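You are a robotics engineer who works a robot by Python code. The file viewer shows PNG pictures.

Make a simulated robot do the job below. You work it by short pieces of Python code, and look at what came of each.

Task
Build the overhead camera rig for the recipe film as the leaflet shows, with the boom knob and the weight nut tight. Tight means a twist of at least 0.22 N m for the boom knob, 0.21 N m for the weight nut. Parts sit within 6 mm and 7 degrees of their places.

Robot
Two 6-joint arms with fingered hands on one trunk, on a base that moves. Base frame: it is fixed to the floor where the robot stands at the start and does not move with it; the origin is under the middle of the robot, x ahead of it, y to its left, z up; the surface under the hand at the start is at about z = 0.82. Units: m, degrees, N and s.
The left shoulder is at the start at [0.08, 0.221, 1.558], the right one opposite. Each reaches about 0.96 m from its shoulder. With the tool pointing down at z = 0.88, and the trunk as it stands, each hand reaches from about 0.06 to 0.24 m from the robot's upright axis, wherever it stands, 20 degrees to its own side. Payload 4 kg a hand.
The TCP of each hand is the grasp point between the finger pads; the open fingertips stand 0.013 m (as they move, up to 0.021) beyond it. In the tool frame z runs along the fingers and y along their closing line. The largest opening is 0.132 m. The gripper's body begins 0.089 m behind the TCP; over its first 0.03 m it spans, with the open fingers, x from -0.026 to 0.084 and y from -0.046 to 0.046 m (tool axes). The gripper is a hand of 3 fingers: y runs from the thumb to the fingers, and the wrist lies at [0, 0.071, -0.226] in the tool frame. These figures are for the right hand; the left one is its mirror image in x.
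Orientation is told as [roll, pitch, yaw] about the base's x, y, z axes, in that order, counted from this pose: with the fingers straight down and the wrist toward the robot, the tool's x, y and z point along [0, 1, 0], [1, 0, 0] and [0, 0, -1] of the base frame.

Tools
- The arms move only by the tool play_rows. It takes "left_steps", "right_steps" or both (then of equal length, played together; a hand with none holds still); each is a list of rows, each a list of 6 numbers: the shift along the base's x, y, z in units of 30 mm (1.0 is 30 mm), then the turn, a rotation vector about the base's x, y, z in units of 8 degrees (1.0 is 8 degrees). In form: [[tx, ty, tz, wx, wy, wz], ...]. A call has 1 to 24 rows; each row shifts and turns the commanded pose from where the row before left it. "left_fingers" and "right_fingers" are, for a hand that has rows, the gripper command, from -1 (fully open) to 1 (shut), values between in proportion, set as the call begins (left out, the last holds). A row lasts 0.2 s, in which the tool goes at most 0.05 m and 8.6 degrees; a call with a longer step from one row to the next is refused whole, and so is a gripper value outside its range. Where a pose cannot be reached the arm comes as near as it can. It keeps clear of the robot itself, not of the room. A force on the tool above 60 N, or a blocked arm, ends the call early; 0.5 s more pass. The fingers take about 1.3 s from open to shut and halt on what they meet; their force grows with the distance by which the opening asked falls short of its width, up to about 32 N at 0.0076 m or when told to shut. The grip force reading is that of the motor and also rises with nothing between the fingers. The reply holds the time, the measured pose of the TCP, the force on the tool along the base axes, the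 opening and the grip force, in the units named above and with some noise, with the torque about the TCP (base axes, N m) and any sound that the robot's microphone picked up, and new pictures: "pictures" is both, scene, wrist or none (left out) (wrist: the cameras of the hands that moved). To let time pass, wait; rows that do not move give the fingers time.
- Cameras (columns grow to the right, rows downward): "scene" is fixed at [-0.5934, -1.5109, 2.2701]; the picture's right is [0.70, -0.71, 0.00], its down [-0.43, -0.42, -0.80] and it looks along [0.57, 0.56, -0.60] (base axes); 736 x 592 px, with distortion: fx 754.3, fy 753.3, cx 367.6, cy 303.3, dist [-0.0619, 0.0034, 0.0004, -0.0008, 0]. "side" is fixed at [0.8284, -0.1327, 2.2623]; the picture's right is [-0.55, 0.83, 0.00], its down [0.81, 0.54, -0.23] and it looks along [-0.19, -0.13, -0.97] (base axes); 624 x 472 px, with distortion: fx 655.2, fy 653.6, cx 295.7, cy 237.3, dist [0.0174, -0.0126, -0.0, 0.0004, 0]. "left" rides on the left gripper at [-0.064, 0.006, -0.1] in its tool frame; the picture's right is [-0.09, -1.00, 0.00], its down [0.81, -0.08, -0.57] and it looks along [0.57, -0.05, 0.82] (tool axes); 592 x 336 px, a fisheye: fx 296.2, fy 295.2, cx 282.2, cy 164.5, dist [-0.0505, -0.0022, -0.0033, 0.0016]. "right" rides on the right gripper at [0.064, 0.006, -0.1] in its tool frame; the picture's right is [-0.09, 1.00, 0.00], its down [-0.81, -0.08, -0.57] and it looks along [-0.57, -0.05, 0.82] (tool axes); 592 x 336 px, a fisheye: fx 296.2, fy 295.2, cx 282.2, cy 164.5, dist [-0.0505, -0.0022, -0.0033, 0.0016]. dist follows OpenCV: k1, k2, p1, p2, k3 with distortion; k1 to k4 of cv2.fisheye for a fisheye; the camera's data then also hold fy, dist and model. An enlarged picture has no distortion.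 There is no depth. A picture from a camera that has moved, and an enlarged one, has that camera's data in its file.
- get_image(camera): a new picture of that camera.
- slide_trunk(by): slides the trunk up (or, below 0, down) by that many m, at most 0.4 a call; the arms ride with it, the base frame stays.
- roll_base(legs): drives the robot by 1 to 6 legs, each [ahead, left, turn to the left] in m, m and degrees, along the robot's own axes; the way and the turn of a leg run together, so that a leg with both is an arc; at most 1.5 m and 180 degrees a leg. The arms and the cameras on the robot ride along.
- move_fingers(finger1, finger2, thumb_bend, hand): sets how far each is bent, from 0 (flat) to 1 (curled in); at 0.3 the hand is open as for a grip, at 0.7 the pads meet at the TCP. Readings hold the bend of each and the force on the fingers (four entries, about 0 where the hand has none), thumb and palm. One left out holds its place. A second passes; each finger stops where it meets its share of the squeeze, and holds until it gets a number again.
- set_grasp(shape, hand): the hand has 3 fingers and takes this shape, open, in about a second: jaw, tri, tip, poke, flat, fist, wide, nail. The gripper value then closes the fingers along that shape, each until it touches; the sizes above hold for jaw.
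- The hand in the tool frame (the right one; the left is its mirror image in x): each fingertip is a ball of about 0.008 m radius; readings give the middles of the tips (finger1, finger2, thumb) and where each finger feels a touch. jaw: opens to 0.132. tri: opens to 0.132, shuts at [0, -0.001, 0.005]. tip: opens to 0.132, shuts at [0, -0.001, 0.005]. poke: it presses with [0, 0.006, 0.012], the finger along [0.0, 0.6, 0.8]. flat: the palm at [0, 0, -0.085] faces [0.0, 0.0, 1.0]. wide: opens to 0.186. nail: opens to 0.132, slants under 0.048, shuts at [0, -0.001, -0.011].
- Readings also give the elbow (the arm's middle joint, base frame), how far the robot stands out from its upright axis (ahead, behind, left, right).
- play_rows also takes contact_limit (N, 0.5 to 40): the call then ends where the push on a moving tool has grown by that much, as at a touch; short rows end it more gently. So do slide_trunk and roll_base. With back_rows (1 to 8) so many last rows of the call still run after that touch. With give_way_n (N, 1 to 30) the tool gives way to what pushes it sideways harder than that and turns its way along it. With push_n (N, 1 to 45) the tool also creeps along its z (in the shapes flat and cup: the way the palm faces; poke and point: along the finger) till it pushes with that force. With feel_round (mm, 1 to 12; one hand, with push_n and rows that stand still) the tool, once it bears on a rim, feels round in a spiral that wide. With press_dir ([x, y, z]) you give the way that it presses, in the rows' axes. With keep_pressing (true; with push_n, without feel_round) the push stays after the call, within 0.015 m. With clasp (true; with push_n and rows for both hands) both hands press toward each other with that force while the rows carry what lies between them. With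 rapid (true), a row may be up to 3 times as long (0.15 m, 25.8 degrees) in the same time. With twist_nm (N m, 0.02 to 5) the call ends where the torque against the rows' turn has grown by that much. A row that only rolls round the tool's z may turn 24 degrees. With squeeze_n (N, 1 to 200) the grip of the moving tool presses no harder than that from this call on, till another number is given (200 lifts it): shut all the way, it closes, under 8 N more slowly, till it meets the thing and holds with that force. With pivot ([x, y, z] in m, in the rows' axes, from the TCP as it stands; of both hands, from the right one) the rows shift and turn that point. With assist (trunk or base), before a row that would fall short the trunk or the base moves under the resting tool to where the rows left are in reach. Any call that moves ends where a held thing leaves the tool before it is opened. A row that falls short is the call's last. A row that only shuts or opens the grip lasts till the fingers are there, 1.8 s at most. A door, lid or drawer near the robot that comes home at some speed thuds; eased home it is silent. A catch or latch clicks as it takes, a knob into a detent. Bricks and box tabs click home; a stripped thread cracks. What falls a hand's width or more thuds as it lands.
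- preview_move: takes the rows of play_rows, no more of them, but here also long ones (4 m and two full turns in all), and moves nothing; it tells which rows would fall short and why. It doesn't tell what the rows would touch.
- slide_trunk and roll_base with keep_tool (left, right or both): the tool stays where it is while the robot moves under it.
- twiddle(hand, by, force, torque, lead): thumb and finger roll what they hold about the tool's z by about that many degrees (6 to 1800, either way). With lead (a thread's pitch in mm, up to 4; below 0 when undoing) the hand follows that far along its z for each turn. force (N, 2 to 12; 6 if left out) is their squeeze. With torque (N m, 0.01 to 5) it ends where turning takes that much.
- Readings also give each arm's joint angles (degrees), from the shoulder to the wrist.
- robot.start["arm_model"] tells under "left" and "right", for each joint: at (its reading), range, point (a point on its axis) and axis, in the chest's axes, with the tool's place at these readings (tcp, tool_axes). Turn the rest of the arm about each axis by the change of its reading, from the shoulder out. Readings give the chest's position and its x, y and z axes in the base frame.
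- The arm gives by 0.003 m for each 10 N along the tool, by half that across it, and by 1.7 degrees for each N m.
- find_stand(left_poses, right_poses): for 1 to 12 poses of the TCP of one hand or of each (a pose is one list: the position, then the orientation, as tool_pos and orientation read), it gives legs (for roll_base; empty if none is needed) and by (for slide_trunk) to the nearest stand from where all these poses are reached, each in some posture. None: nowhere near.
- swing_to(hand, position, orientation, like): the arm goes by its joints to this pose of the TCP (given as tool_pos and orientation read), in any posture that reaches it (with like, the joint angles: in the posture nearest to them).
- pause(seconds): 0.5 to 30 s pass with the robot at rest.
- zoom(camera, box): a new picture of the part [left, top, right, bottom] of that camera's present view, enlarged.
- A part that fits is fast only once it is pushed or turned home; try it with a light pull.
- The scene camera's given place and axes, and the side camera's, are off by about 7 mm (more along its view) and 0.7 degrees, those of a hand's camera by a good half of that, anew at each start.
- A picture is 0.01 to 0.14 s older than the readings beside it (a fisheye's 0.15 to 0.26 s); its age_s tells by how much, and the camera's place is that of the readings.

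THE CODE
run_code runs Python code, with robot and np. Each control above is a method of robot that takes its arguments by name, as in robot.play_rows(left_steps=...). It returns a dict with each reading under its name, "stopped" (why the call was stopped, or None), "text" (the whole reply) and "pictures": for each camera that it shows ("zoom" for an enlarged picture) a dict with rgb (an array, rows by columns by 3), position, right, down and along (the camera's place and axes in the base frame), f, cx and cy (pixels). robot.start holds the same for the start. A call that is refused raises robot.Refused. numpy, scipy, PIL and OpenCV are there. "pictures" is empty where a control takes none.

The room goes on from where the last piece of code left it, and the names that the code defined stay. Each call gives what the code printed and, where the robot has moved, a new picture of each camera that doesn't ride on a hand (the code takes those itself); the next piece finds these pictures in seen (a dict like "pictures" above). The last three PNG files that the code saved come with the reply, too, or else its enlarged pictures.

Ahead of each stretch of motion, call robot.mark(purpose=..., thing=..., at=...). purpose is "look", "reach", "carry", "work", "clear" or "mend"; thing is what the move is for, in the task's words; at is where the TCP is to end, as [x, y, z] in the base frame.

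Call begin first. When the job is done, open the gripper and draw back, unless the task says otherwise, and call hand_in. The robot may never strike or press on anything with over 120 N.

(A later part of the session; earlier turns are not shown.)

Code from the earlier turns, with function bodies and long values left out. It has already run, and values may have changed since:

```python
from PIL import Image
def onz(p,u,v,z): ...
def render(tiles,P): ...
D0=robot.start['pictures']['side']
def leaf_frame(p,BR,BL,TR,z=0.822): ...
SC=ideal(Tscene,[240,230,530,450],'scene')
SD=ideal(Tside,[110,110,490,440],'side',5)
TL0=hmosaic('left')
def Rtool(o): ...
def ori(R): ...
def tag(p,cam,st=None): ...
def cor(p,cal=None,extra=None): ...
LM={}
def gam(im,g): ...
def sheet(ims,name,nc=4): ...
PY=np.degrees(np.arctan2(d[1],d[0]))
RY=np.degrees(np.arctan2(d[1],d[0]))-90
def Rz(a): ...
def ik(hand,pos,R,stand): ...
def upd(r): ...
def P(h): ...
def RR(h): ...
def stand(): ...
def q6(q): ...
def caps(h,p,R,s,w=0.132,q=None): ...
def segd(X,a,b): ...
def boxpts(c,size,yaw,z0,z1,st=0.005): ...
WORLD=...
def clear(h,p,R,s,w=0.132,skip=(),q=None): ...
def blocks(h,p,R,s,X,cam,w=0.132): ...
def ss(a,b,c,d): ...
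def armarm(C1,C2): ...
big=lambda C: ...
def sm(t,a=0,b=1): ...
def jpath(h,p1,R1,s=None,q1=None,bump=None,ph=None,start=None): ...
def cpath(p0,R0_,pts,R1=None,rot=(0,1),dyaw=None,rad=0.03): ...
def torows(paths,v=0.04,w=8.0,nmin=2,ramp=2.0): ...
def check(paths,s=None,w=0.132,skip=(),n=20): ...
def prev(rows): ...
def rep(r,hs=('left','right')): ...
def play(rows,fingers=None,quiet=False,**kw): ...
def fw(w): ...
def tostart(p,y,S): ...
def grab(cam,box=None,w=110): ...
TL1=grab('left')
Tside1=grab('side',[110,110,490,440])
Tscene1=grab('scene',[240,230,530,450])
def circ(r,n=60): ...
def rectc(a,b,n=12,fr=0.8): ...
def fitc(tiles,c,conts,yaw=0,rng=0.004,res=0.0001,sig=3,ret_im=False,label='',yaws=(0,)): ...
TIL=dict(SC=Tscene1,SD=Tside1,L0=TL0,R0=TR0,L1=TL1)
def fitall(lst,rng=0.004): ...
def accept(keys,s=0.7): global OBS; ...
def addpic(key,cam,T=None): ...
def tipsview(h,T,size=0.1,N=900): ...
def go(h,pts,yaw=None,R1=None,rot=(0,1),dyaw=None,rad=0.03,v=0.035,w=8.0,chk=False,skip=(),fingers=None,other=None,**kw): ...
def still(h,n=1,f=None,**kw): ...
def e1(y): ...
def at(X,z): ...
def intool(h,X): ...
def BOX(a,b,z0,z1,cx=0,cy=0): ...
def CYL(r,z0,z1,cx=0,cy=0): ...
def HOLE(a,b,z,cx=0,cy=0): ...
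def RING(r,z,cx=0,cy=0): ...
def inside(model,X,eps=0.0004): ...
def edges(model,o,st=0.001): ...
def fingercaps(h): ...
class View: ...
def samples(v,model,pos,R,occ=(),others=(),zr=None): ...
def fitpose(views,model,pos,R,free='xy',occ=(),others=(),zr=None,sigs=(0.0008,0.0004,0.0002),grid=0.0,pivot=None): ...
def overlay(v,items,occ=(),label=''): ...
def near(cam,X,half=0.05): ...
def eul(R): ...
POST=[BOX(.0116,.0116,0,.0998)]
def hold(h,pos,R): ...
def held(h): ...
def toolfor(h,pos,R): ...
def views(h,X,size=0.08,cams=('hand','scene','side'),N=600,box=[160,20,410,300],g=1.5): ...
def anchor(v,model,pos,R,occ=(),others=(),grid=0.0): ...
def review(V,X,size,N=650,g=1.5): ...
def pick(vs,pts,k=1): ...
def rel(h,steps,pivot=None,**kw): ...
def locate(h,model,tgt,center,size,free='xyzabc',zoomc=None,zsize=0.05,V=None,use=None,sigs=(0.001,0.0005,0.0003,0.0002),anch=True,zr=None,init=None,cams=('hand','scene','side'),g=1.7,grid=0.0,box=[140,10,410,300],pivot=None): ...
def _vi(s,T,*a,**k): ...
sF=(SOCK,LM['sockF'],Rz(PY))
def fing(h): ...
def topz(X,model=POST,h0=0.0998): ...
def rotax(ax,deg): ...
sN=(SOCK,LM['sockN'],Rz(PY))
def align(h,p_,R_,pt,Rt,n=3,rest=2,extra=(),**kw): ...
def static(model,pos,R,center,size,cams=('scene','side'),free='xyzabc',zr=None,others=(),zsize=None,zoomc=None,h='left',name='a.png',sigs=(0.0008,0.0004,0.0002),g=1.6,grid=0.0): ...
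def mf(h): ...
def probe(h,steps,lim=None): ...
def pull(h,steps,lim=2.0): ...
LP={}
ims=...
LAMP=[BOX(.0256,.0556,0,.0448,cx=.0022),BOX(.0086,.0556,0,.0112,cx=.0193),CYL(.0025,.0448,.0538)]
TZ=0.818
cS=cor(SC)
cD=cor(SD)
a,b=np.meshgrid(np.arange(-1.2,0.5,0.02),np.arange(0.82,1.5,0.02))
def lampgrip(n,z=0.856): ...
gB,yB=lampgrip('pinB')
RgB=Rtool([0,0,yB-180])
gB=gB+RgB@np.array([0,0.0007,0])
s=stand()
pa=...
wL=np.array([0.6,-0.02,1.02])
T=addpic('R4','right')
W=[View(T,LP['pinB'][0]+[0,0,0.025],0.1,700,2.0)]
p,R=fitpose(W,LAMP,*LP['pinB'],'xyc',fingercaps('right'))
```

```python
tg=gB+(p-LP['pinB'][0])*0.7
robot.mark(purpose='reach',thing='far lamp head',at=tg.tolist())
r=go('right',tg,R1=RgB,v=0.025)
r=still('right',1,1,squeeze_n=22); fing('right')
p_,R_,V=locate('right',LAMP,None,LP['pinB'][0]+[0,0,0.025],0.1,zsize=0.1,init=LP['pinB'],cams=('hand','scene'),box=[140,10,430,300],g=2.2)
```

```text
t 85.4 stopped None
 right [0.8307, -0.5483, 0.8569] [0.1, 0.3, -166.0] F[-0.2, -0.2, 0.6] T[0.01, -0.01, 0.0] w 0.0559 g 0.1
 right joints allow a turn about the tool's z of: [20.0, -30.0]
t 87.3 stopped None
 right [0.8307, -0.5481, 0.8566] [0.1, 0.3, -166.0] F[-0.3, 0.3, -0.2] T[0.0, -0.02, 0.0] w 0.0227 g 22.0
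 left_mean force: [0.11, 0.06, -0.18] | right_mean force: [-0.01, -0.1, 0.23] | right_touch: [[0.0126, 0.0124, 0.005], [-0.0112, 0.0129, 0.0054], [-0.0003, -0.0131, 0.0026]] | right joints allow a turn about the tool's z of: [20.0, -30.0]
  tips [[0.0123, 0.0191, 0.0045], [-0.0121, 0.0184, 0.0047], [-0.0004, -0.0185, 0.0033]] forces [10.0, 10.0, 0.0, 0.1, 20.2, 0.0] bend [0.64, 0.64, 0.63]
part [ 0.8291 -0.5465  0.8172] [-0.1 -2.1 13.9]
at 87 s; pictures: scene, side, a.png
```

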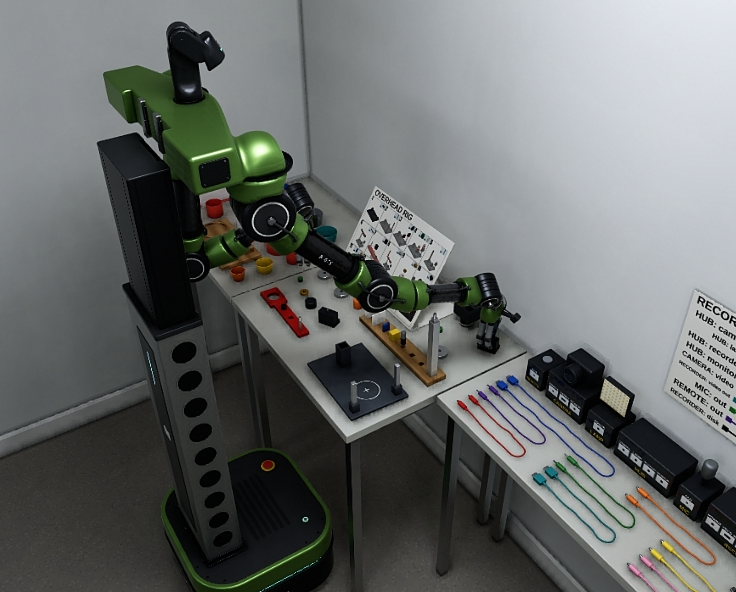

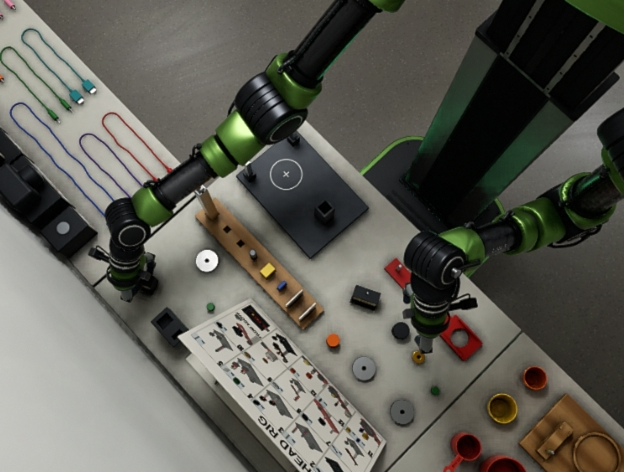

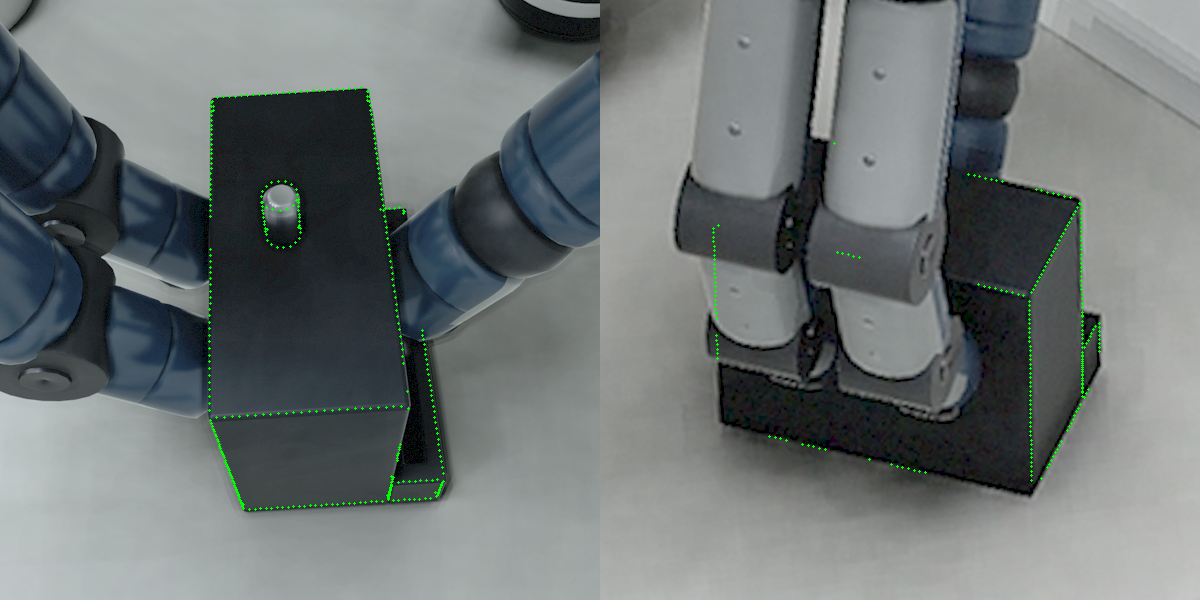

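```python
robot.mark(purpose='carry',thing='far lamp head',at=(P('right')+[0,0,0.115]).tolist())
r=upd(robot.slide_trunk(by=0.115)); rep(r); print(stand()); WORLD.pop('lampB')
pF,RF,_=static(POST,at(LM['sockF'],0.83),Rz(PY),at(LM['sockF'],0.89),0.1,zr=(0.859,1),others=[sF],name=None); topF=pF+RF[:,2]*0.0998
pN,RN,ims=static(POST,at(LM['sockN'],0.83),Rz(PY),at(LM['sockN'],0.89),0.1,zr=(0.859,1),others=[sN],name=None); topN=pN+RN[:,2]*0.0998; print(topF,topN)
tp,tR=toolfor('right',at(topF,0.938),Rz(PY+90)); print(tp,ori(tR))
for via in([[0.72,-0.63,0.99],[0.55,-0.61,0.99]],[[0.70,-0.43,0.99],[0.57,-0.42,0.99]]):
    pa=go('right',via+[tp+[0,0,0.012],tp],R1=tR,rad=[0.08,0.06,0.01],chk=True,skip=('postF',))
```

```text
t 89.5 stopped None
 left [0.5996, -0.0213, 1.1342] [-0.1, 0.2, -140.0] F[1.0, -0.5, 0.1] T[0.01, -0.01, -0.01] w 0.0606 g 0.0
 right [0.8293, -0.5497, 0.971] [0.2, 0.3, -166.0] F[0.6, 0.4, -0.6] T[-0.01, 0.02, 0.0] w 0.0227 g 21.5
 right_touch: [[0.0119, 0.0127, 0.0051], [-0.0108, 0.013, 0.0053], [-0.0002, -0.0126, 0.0033]]
(np.float64(0.18812782212398418), np.float64(-0.11594991188507757), np.float64(-12.362875757385297), 1.5855)
static [ 0.4997 -0.4909  0.8296] [ -0.4   0.5 -15. ]
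static [ 0.3723 -0.4575  0.8301] [ -0.1   0.  -18.7]
[ 0.50063222 -0.49044237  0.9294411 ] [ 0.37230305 -0.45737727  0.92986699]
[ 0.50322783 -0.48843557  0.97730698] [-1.79554313e-02 -1.79027076e+00 -1.04819570e+02]
right clear (0.022, 'finger', 'wall', 0) margin 6.4 Dmax 0.701 zmin 0.971 maxjump 5.0 end [  24.   -7.  103.   37. -108.   76.]
arm-arm 0.261
right clear (0.022, 'finger', 'wall', 0) margin 7.0 Dmax 0.701 zmin 0.971 maxjump 9.0 end [  24.   -7.  103.   37. -108.   76.]
arm-arm 0.26
at 89 s; pictures: scene, side, 845_zoom.png, 846_zoom.png, 847_zoom.png
```

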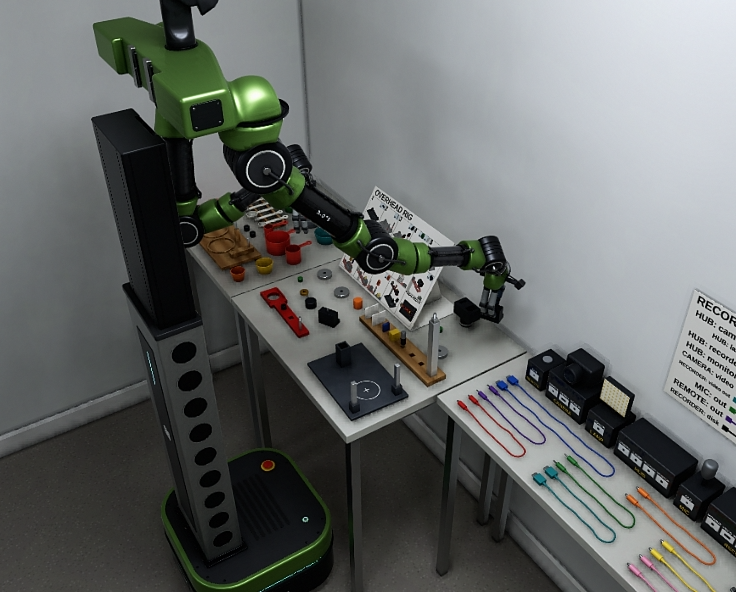

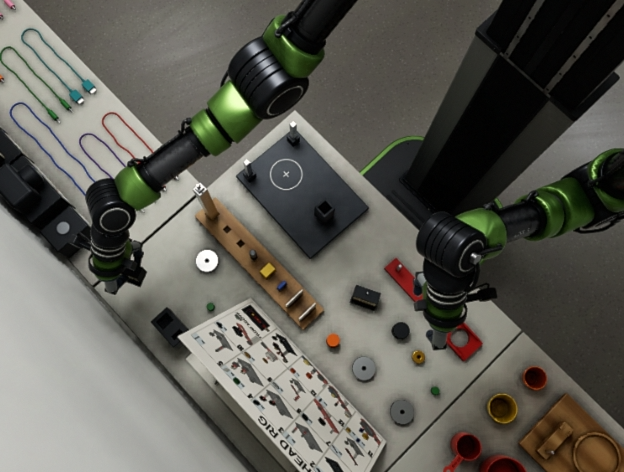

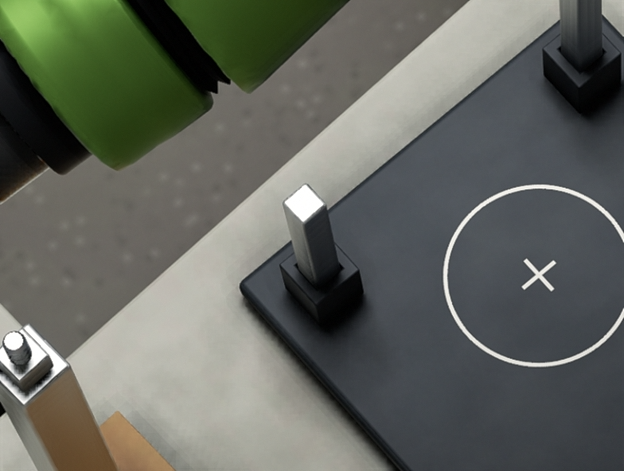

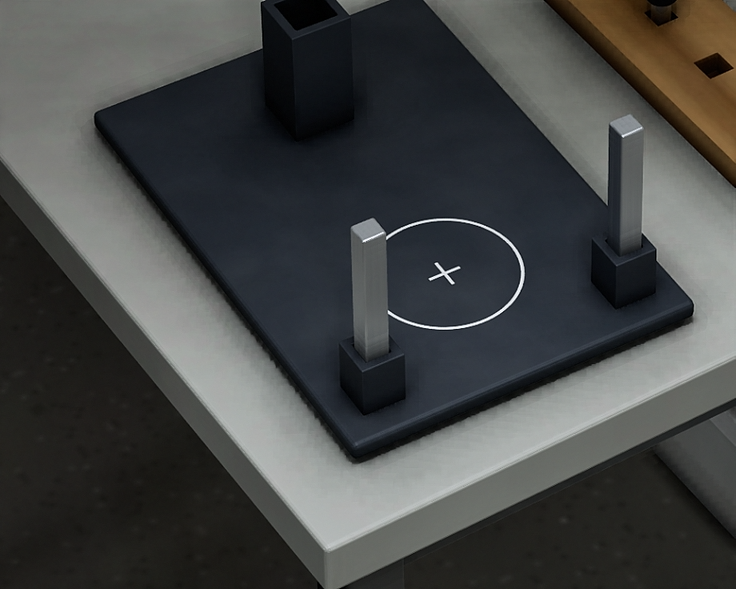

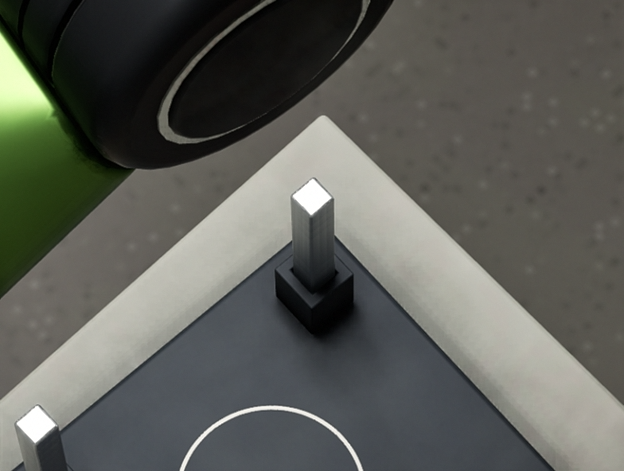

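```python
def tiny(): Image.new('RGB',(8,8)).save('t.png')
robot.mark(purpose='carry',thing='far lamp head',at=tp.tolist())
r=go('right',[[0.72,-0.63,0.995],[0.55,-0.61,0.995],tp+[0,0,0.014],tp],R1=tR,rad=[0.08,0.06,0.01],v=0.035); r=still('right',1,quiet=True); fing('right')
tF=([BOX(.0116,.0116,0.03,.0998)],pF,RF)
p_,R_,V=locate('right',LAMP,tF,at(topF,0.945),0.13,zsize=0.11,box=[140,10,430,300],g=2.0,anch=False); print((topF-p_)*1000)
```

```text
t 92.9 stopped None
 right [0.5026, -0.4876, 0.9775] [-0.4, -1.8, -104.8] F[-0.1, -0.3, -0.7] T[0.03, 0.06, -0.03] w 0.0231 g 22.0
 right_touch: [[0.0122, 0.0132, 0.0049], [-0.0122, 0.0139, 0.0044], [0.0009, -0.0128, 0.0033]] | right joints allow a turn about the tool's z of: [90.0, -10.0]
  tips [[0.0131, 0.0181, 0.0046], [-0.0121, 0.0184, 0.0047], [-0.0004, -0.0185, 0.0033]] forces [10.6, 10.4, 0.0, 0.0, 20.8, 0.1] bend [0.64, 0.64, 0.63]
part [ 0.5003 -0.4878  0.941 ] [ 0.1 -0.8 74.9]
[  0.34082725  -2.65556832 -11.58305465]
at 93 s; pictures: scene, side, a.png
```

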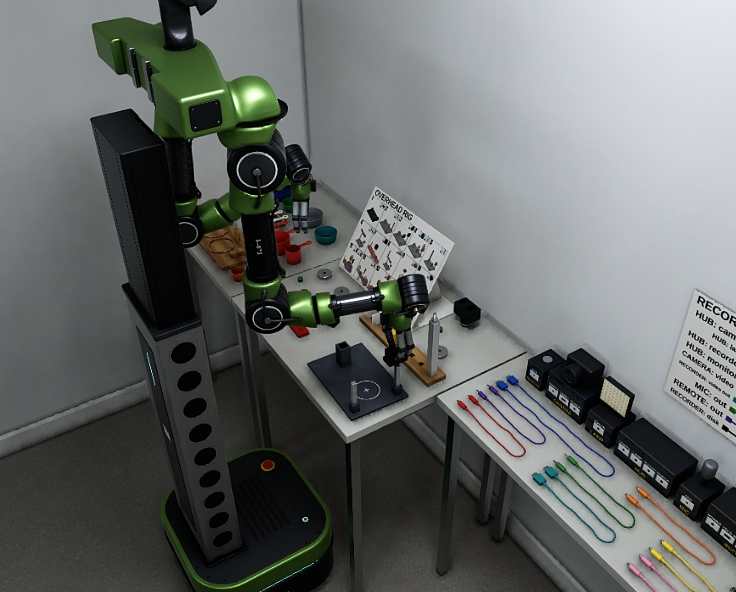

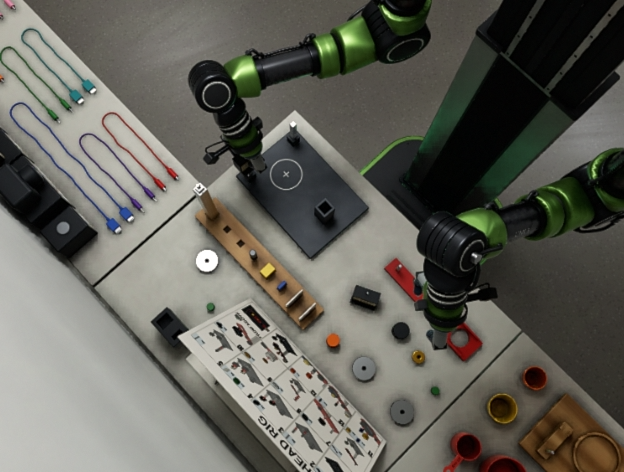

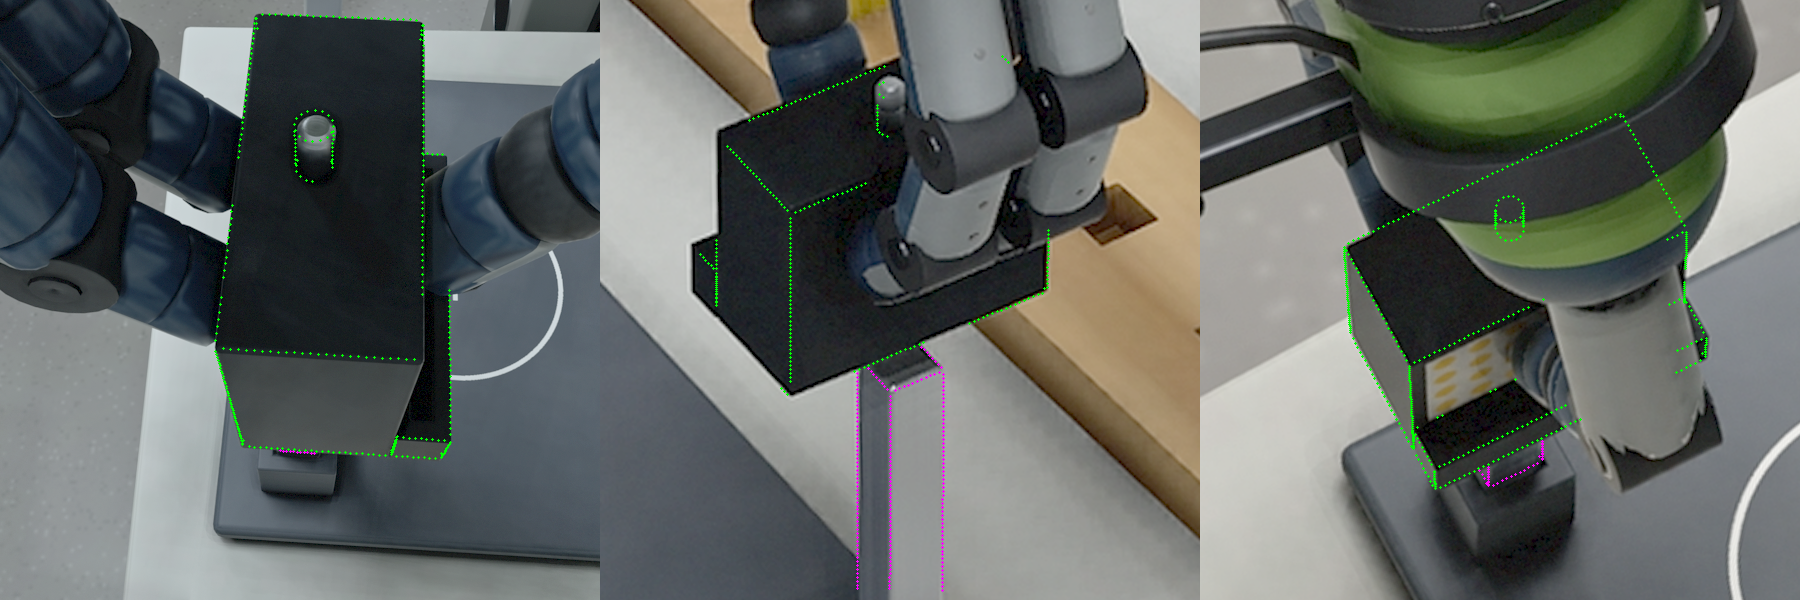

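```python
r=align('right',p_,R_,at(topF,0.9325),Rz(PY+90),n=2)
p_,R_,V=locate('right',LAMP,tF,at(topF,0.945),0.13,zsize=0.1,box=[140,10,430,300],g=2.0,anch=False,sigs=(0.0005,0.0003,0.0002)); print((topF-p_)*1000)
```

```text
t 94.0 stopped None
 right [0.5046, -0.4885, 0.9694] [-0.3, -3.0, -104.3] F[0.0, 0.5, -0.8] T[-0.01, 0.01, -0.05] w 0.0231 g 22.4
 left_mean force: [-0.05, -0.59, -0.28] | right_mean force: [-0.22, 0.06, -0.7] | right_touch: [[0.012, 0.0128, 0.0053], [-0.0111, 0.013, 0.0046], [-0.0001, -0.0132, 0.0026]] | right joints allow a turn about the tool's z of: [90.0, -10.0]
part [ 0.5009 -0.4912  0.9324] [ 0.4  0.3 75.5]
[-0.31521942  0.72316097 -2.98578374]
at 94 s; pictures: scene, side, a.png
```

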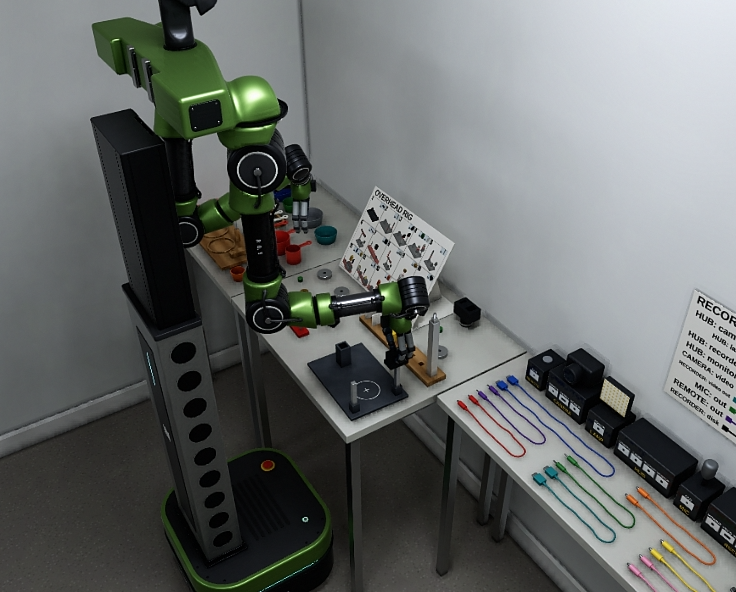

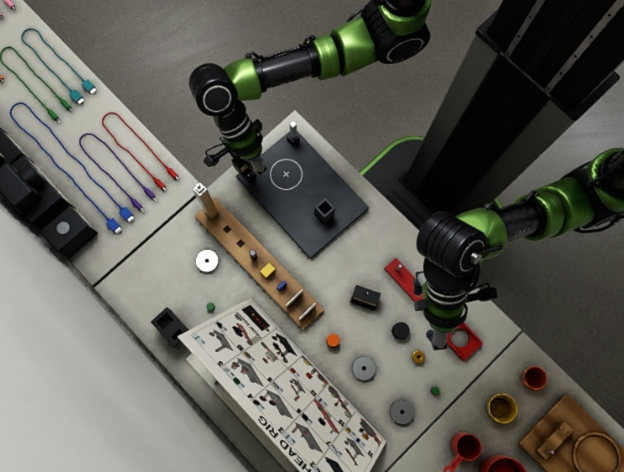

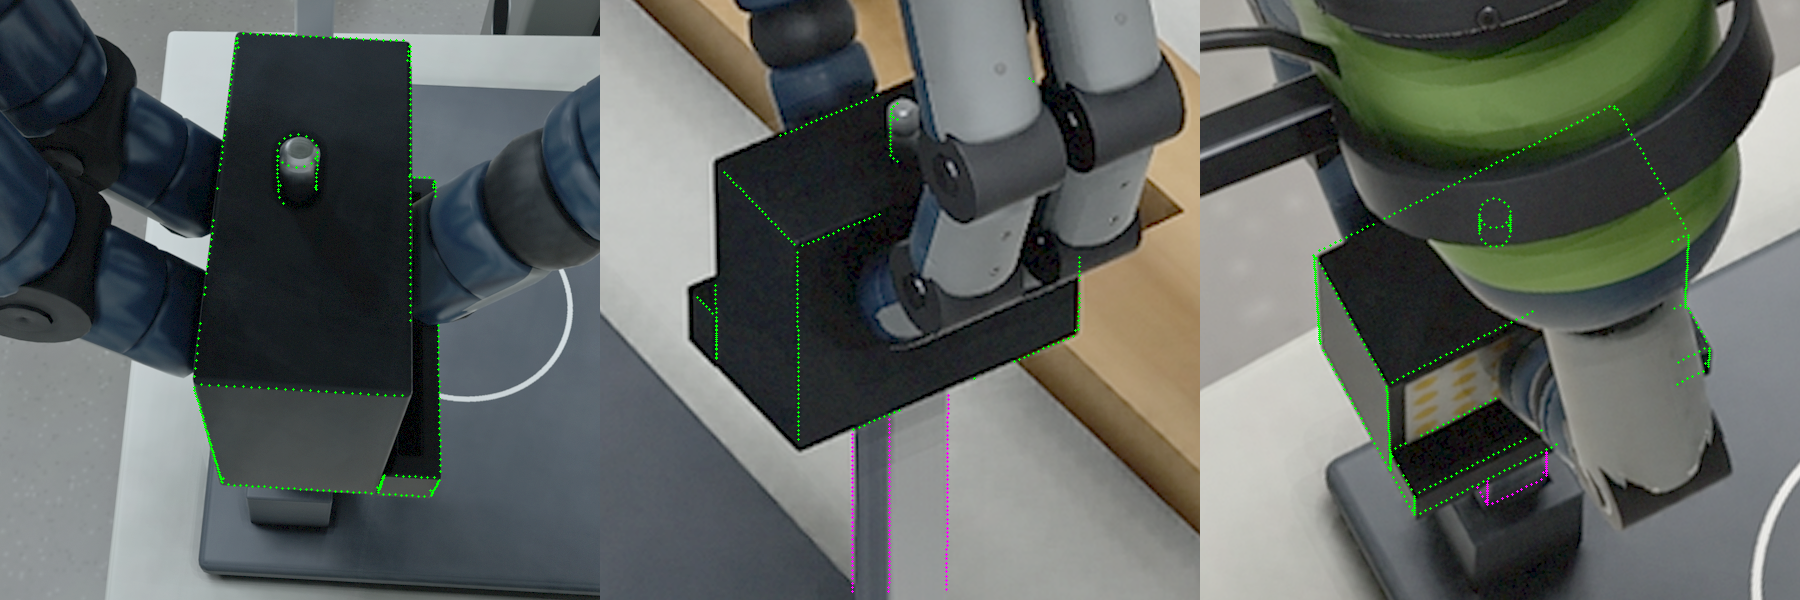

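```python
robot.mark(purpose='work',thing='far lamp head',at=(P('right')-[0,0,0.025]).tolist())
z0=P('right')[2]
r=rel('right',[((-0.3,0.6,-1),None,1),((0,0,-9),None,5)],contact_limit=3)
if not r['stopped']:
    r=rel('right',[((0,0,-30),None,12)],contact_limit=14)
print('sank',z0-P('right')[2]); fing('right')
p_,R_,V=locate('right',LAMP,tF,at(topF,0.925),0.13,zsize=0.1,box=[140,10,430,300],g=2.0,anch=False); print((topF-p_)*1000)
```

```text
t 95.3 stopped stopped in row 4 (right hand): the force on the tool changed by as much as was asked; the commanded pose now lies on the row's line, as far along as the tool got
 right [0.5037, -0.4893, 0.9671] [-0.3, -3.0, -104.3] F[0.3, 0.8, 0.6] T[-0.02, 0.01, -0.01] w 0.0230 g 22.0
 right_touch: [[0.0114, 0.0132, 0.0053], [-0.0108, 0.0128, 0.0043], [0.0001, -0.0136, 0.0033]] | right joints allow a turn about the tool's z of: [90.0, -10.0] | stopped in row 4 (right hand): the force on the tool changed by as much as was asked; the commanded pose now lies on the row's line, as far along as the tool got
sank 0.0023000000000000798
  tips [[0.0131, 0.0181, 0.0046], [-0.0121, 0.0184, 0.0047], [-0.0004, -0.0185, 0.0033]] forces [11.0, 10.9, 0.1, 0.0, 22.0, 0.0] bend [0.64, 0.64, 0.63]
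part [ 0.5017 -0.4904  0.93  ] [-0.5  1.2 75.3]
[-1.08767653 -0.01109211 -0.5355021 ]
at 95 s; pictures: scene, side, a.png
```

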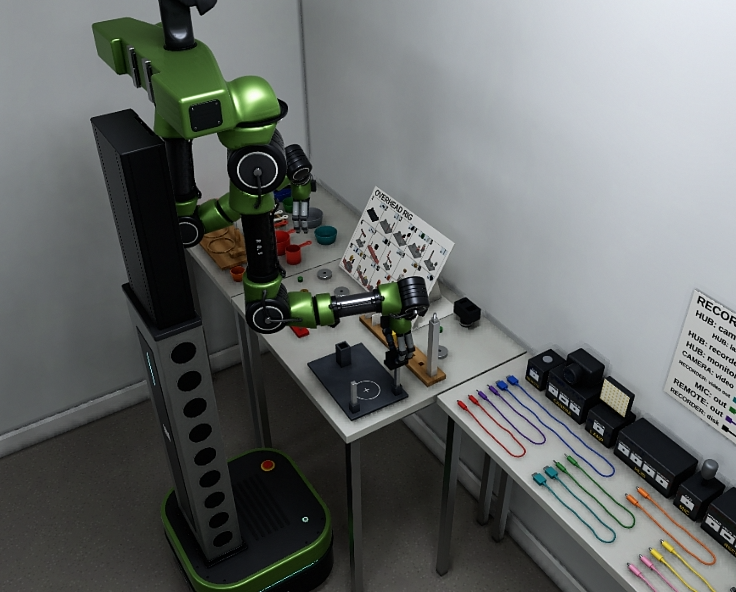

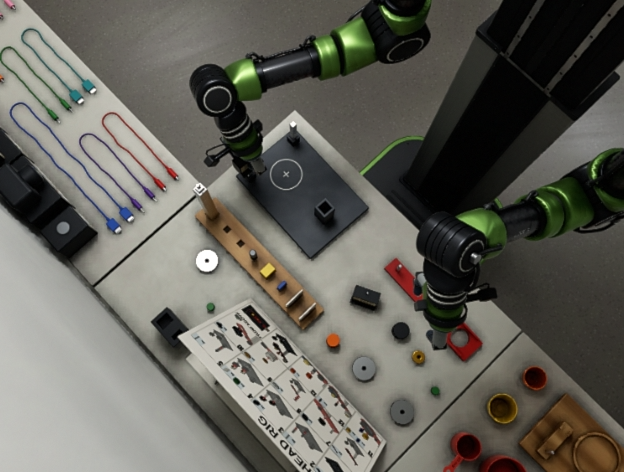

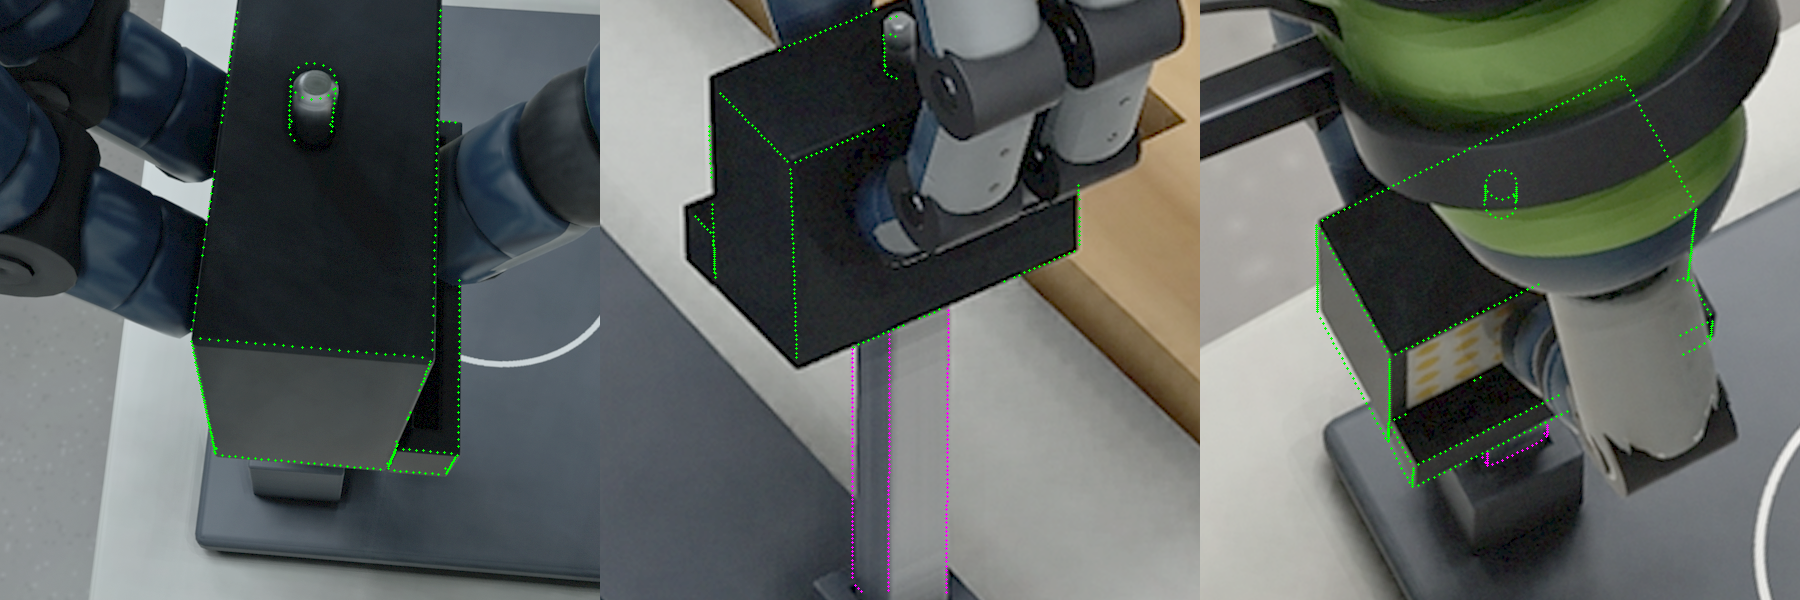

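```python
pb=P('right')
r=still('right',3,push_n=10,feel_round=5,press_dir=[0,0,-1]); print(np.round((P('right')-pb)*1000,1)); fing('right')
p_,R_,V=locate('right',LAMP,tF,at(topF,0.925),0.13,zsize=0.1,box=[140,10,430,300],g=2.0,anch=False); print((topF-p_)*1000)
```

```text
t 106.3 stopped stopped in row 3 (right hand): it sank and bears again, or is held from two sides; the commanded pose is now the measured one
 right [0.5008, -0.493, 0.9448] [0.5, -1.5, -104.7] F[0.4, 0.4, 3.6] T[0.02, 0.07, -0.01] w 0.0232 g 22.4
 left_mean force: [-0.01, 0.02, 0.0] | right_mean force: [0.09, 0.23, 3.45] | right_touch: [[0.0122, 0.0118, 0.0041], [-0.0107, 0.0118, 0.004], [0.0002, -0.0138, 0.0028]] | right joints allow a turn about the tool's z of: [90.0, -20.0] | the right tool went since the first touch: [-0.0025, -0.0036, -0.0234] | stopped in row 3 (right hand): it sank and bears again, or is held from two sides; the commanded pose is now the measured one
[ -2.9  -3.7 -22.3]
  tips [[0.0123, 0.0174, 0.0037], [-0.0114, 0.0173, 0.004], [-0.0004, -0.0185, 0.0033]] forces [11.6, 11.5, 0.1, 0.0, 23.4, 0.0] bend [0.65, 0.65, 0.63]
part [ 0.4989 -0.4934  0.907 ] [-0.1  0.6 75.2]
[ 1.69285295  2.92973273 22.46672416]
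at 106 s; pictures: scene, side, a.png
```

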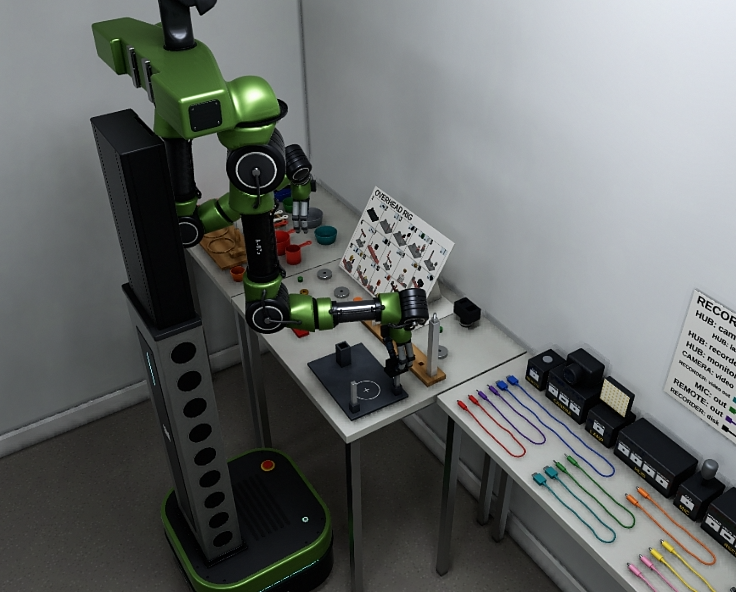

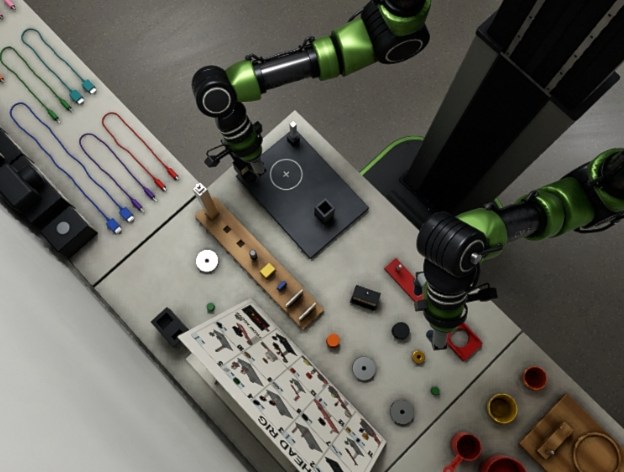

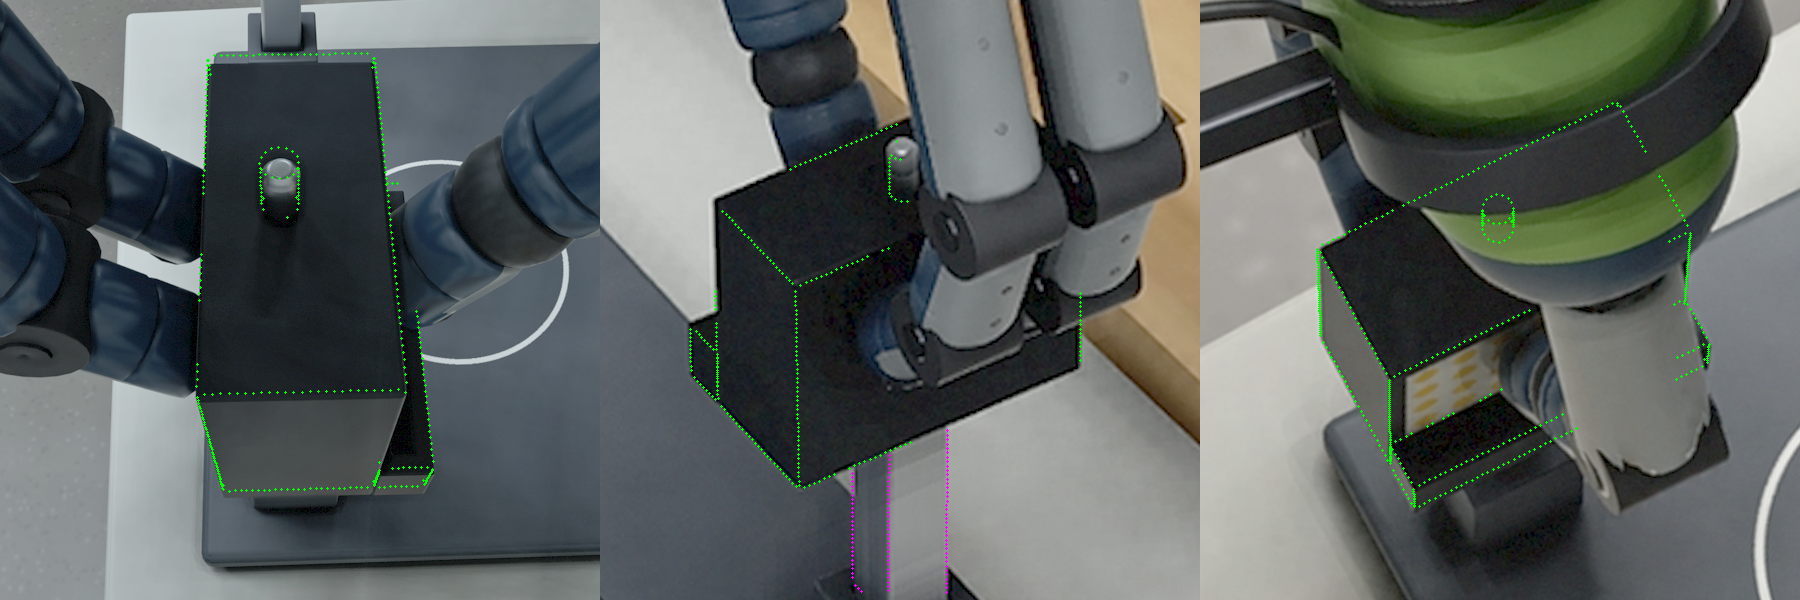

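```python
r=rel('right',[((0,0,-10),None,5),((0,0,0),None,2)],contact_limit=13,squeeze_n=30)
print(mf('right'))
pull('right',[max(2,0.5*mf('right')[2]),2,1.5,1.5],lim=2.5); tiny()
```

```text
t 107.9 stopped stopped in row 5 (right hand): the force on the tool changed by as much as was asked; the commanded pose now lies on the row's line, as far along as the tool got
 right [0.5022, -0.4929, 0.9431] [0.5, -1.5, -104.7] F[-0.6, 0.1, 5.5] T[0.05, 0.01, -0.01] w 0.0236 g 30.4
 right_touch: [[0.012, 0.0133, 0.0044], [-0.0106, 0.0133, 0.0035], [-0.0002, -0.0128, 0.0027]] | right joints allow a turn about the tool's z of: [90.0, -20.0] | stopped in row 5 (right hand): the force on the tool changed by as much as was asked; the commanded pose now lies on the row's line, as far along as the tool got
[0.09 0.23 3.45]
dz 2 z 0.9441 F [-0.32 -0.25 -0.57] g 30.1 
dz 2 z 0.946 F [-0.15  0.18 -0.61] g 30.0 
dz 1.5 z 0.9484 F [ 0.08  0.39 -1.06] g 29.8 
dz 1.5 z 0.9492 F [-0.33 -0.14 -0.38] g 30.0
at 111 s; pictures: scene, side, t.png
```

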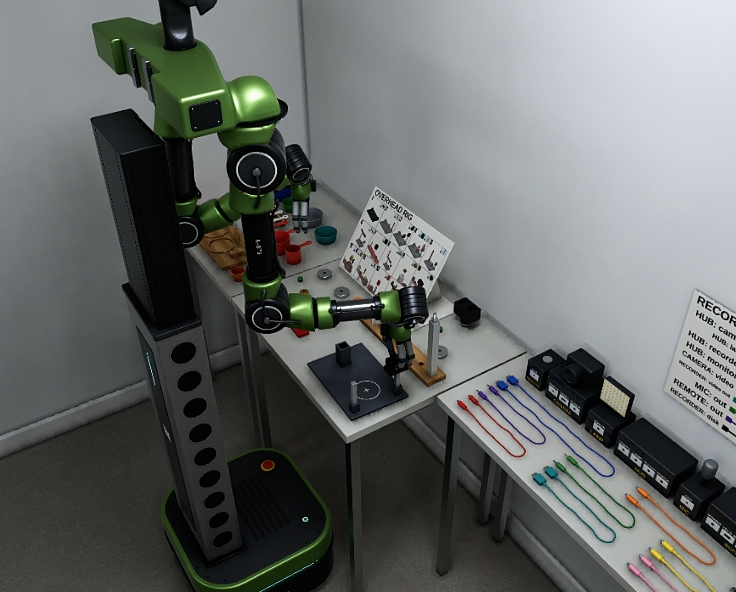

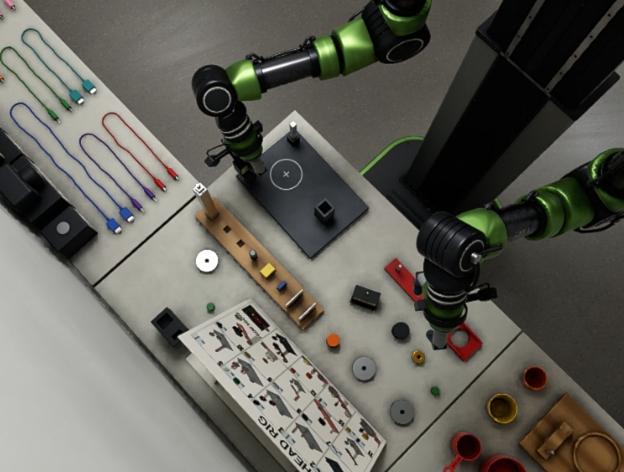

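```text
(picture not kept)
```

```python
lbl,lbr,ltr=leaf_frame(cor(tag(dict(D0),'side')),(250,298),(387,441),(178,336),0.819)
def panel(tiles,a0,a1,b0,b1,N=1000,g=1.3):
    Wd=np.linalg.norm(lbr-lbl)*(a1-a0); Hh=np.linalg.norm(ltr-lbr)*(b1-b0)
    a,b=np.meshgrid(np.linspace(a0,a1,int(N*Wd/Hh)),np.linspace(b1,b0,N)); Pp=lbl+a[...,None]*(lbr-lbl)+b[...,None]*(ltr-lbr)
    return np.ascontiguousarray(gam(render([cor(t) for t in tiles],Pp),g))
P14=panel(TL1,0.585,0.80,0.0,0.33,1100,1.5); P15=panel(TL1,0.78,0.995,0.0,0.33,1100,1.5)
sheet([P14,P15],'a.png')
```

```text
at 111 s; pictures: a.png
```

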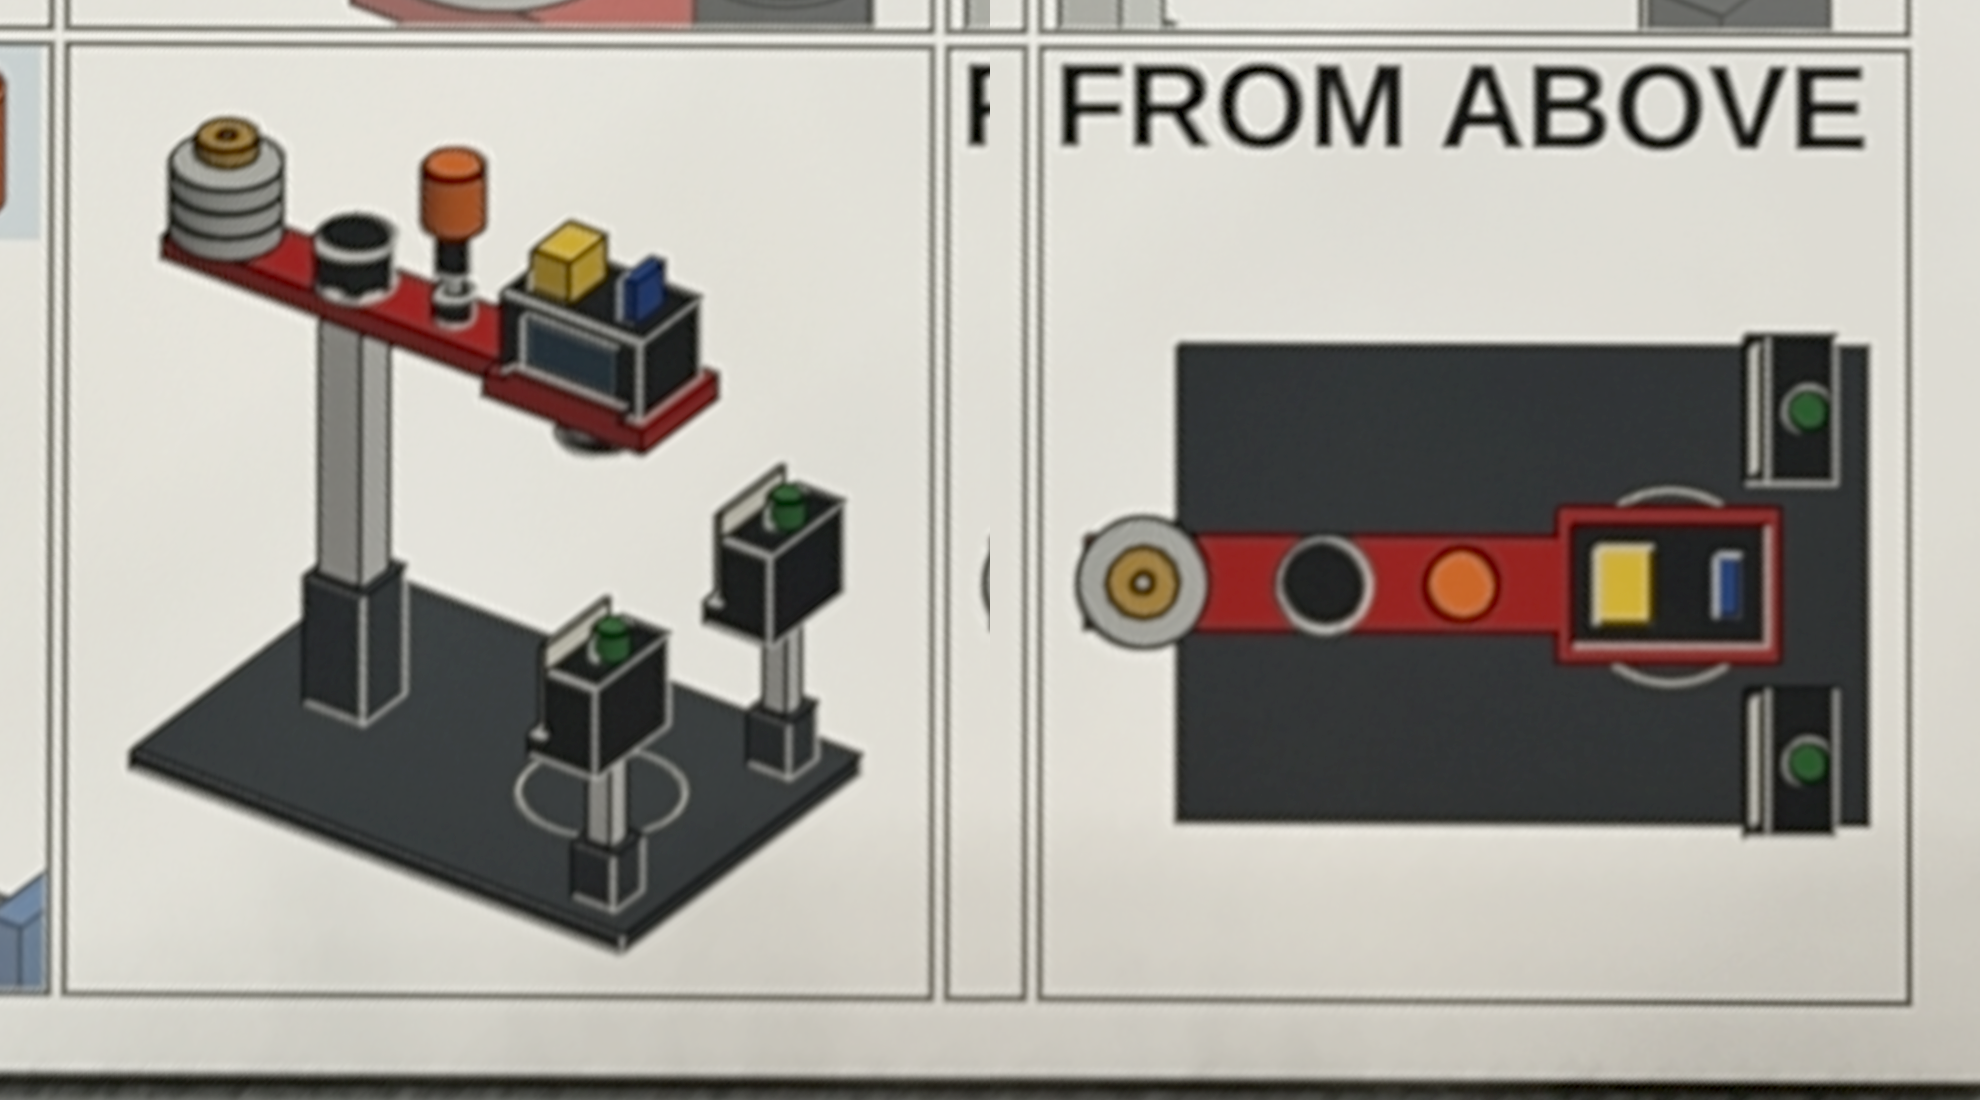

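```python
r=rel('right',[((0,0,-9),None,3),((0,0,0),None,1)],contact_limit=8)
robot.mark(purpose='clear',thing='far lamp head',at=(P('right')+[0,0,0.06]).tolist())
r=still('right',1,fw(0.056),quiet=True); fing('right')
WORLD['lampF']=boxpts(LM['sockF']+0.004*e1(PY+90),(.056,.035),PY,0.905,0.962); WORLD.pop('postF')
s=stand(); gA,yA=lampgrip('pinA'); RgA=Rtool([0,0,yA]); gA=gA+RgA@np.array([0,0.0007,0]); print(ik('left',at(gA,0.9),RgA,s),ik('left',gA,RgA,s))
wR=np.array([0.63,-0.90,1.17]); RwR=Rtool([0,0,180])
pa=dict(right=cpath(P('right'),RR('right'),[at(P('right'),1.04),np.array([0.52,-0.66,1.1]),wR],RwR,rot=(0.15,1),rad=[0.04,0.08]),
        left=jpath('left',at(gA,0.9),RgA,ph=[None,(0.3,1),(0.2,1),None,None,(0,0.85)],bump=[-0.03,0,0.0]))
check(pa,w=0.056,skip=('lampF','lampA'))
for i in range(0,201,25): print(np.round(pa['left'][i][0],2),np.round(ori(pa['left'][i][1])))
tiny()
```

```text
t 112.7 stopped stopped in row 4 (right hand): the force on the tool changed by as much as was asked; the commanded pose now lies on the row's line, as far along as the tool got
 right [0.5023, -0.4924, 0.9439] [0.5, -1.6, -104.7] F[0.8, 0.0, 0.9] T[0.04, 0.01, 0.03] w 0.0236 g 29.9
 right_touch: [[0.0121, 0.013, 0.0038], [-0.0123, 0.0121, 0.0037], [0.0009, -0.0126, 0.0032]] | right joints allow a turn about the tool's z of: [90.0, -20.0] | stopped in row 4 (right hand): the force on the tool changed by as much as was asked; the commanded pose now lies on the row's line, as far along as the tool got
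  tips [[0.0119, 0.0357, 0.0047], [-0.0125, 0.0351, 0.0045], [-0.0003, -0.0368, 0.0041]] forces [0.0, 0.0, 0.0, 0.0, 0.0, 0.0] bend [0.53, 0.53, 0.53]
(array([ -16.22614933,    2.85762897,   78.58628448,   28.07074456,
       -110.55737337,   46.44771829]), np.float64(4.442626631766373), np.float64(0.6032887693211596)) (array([ -16.22614933,    5.32035138,   67.87622466,   26.91223014,
       -103.23807913,   42.47146504]), np.float64(11.76192086796766), np.float64(0.6374534800195536))
right clear (0.034, 'cam', 'mast', 0) margin -5.3 Dmax 0.677 zmin 0.943 maxjump 9.0 end [ 46.  48.  53.  34. -79. 122.]
left clear (0.051, 'tip', 'bstud', 190) margin 4.4 Dmax 0.603 zmin 0.899 maxjump 15.0 end [ -16.    3.   79.   28. -111.   46.]
arm-arm 0.298
[ 0.6  -0.02  1.13] [  -0.    0. -140.]
[ 0.58 -0.06  1.13] [   7.   -8. -136.]
[ 0.59 -0.1   1.13] [  18.  -20. -120.]
[ 0.61 -0.13  1.11] [ 19. -34. -91.]
[ 0.63 -0.13  1.06] [  7. -38. -49.]
[ 0.64 -0.1   0.99] [  0. -30. -14.]
[ 0.62 -0.09  0.94] [  3. -18.   7.]
[ 0.6  -0.1   0.91] [ 4. -8. 13.]
[ 0.59 -0.12  0.9 ] [ 0.  0. 15.]
at 114 s; pictures: scene, side, t.png
```

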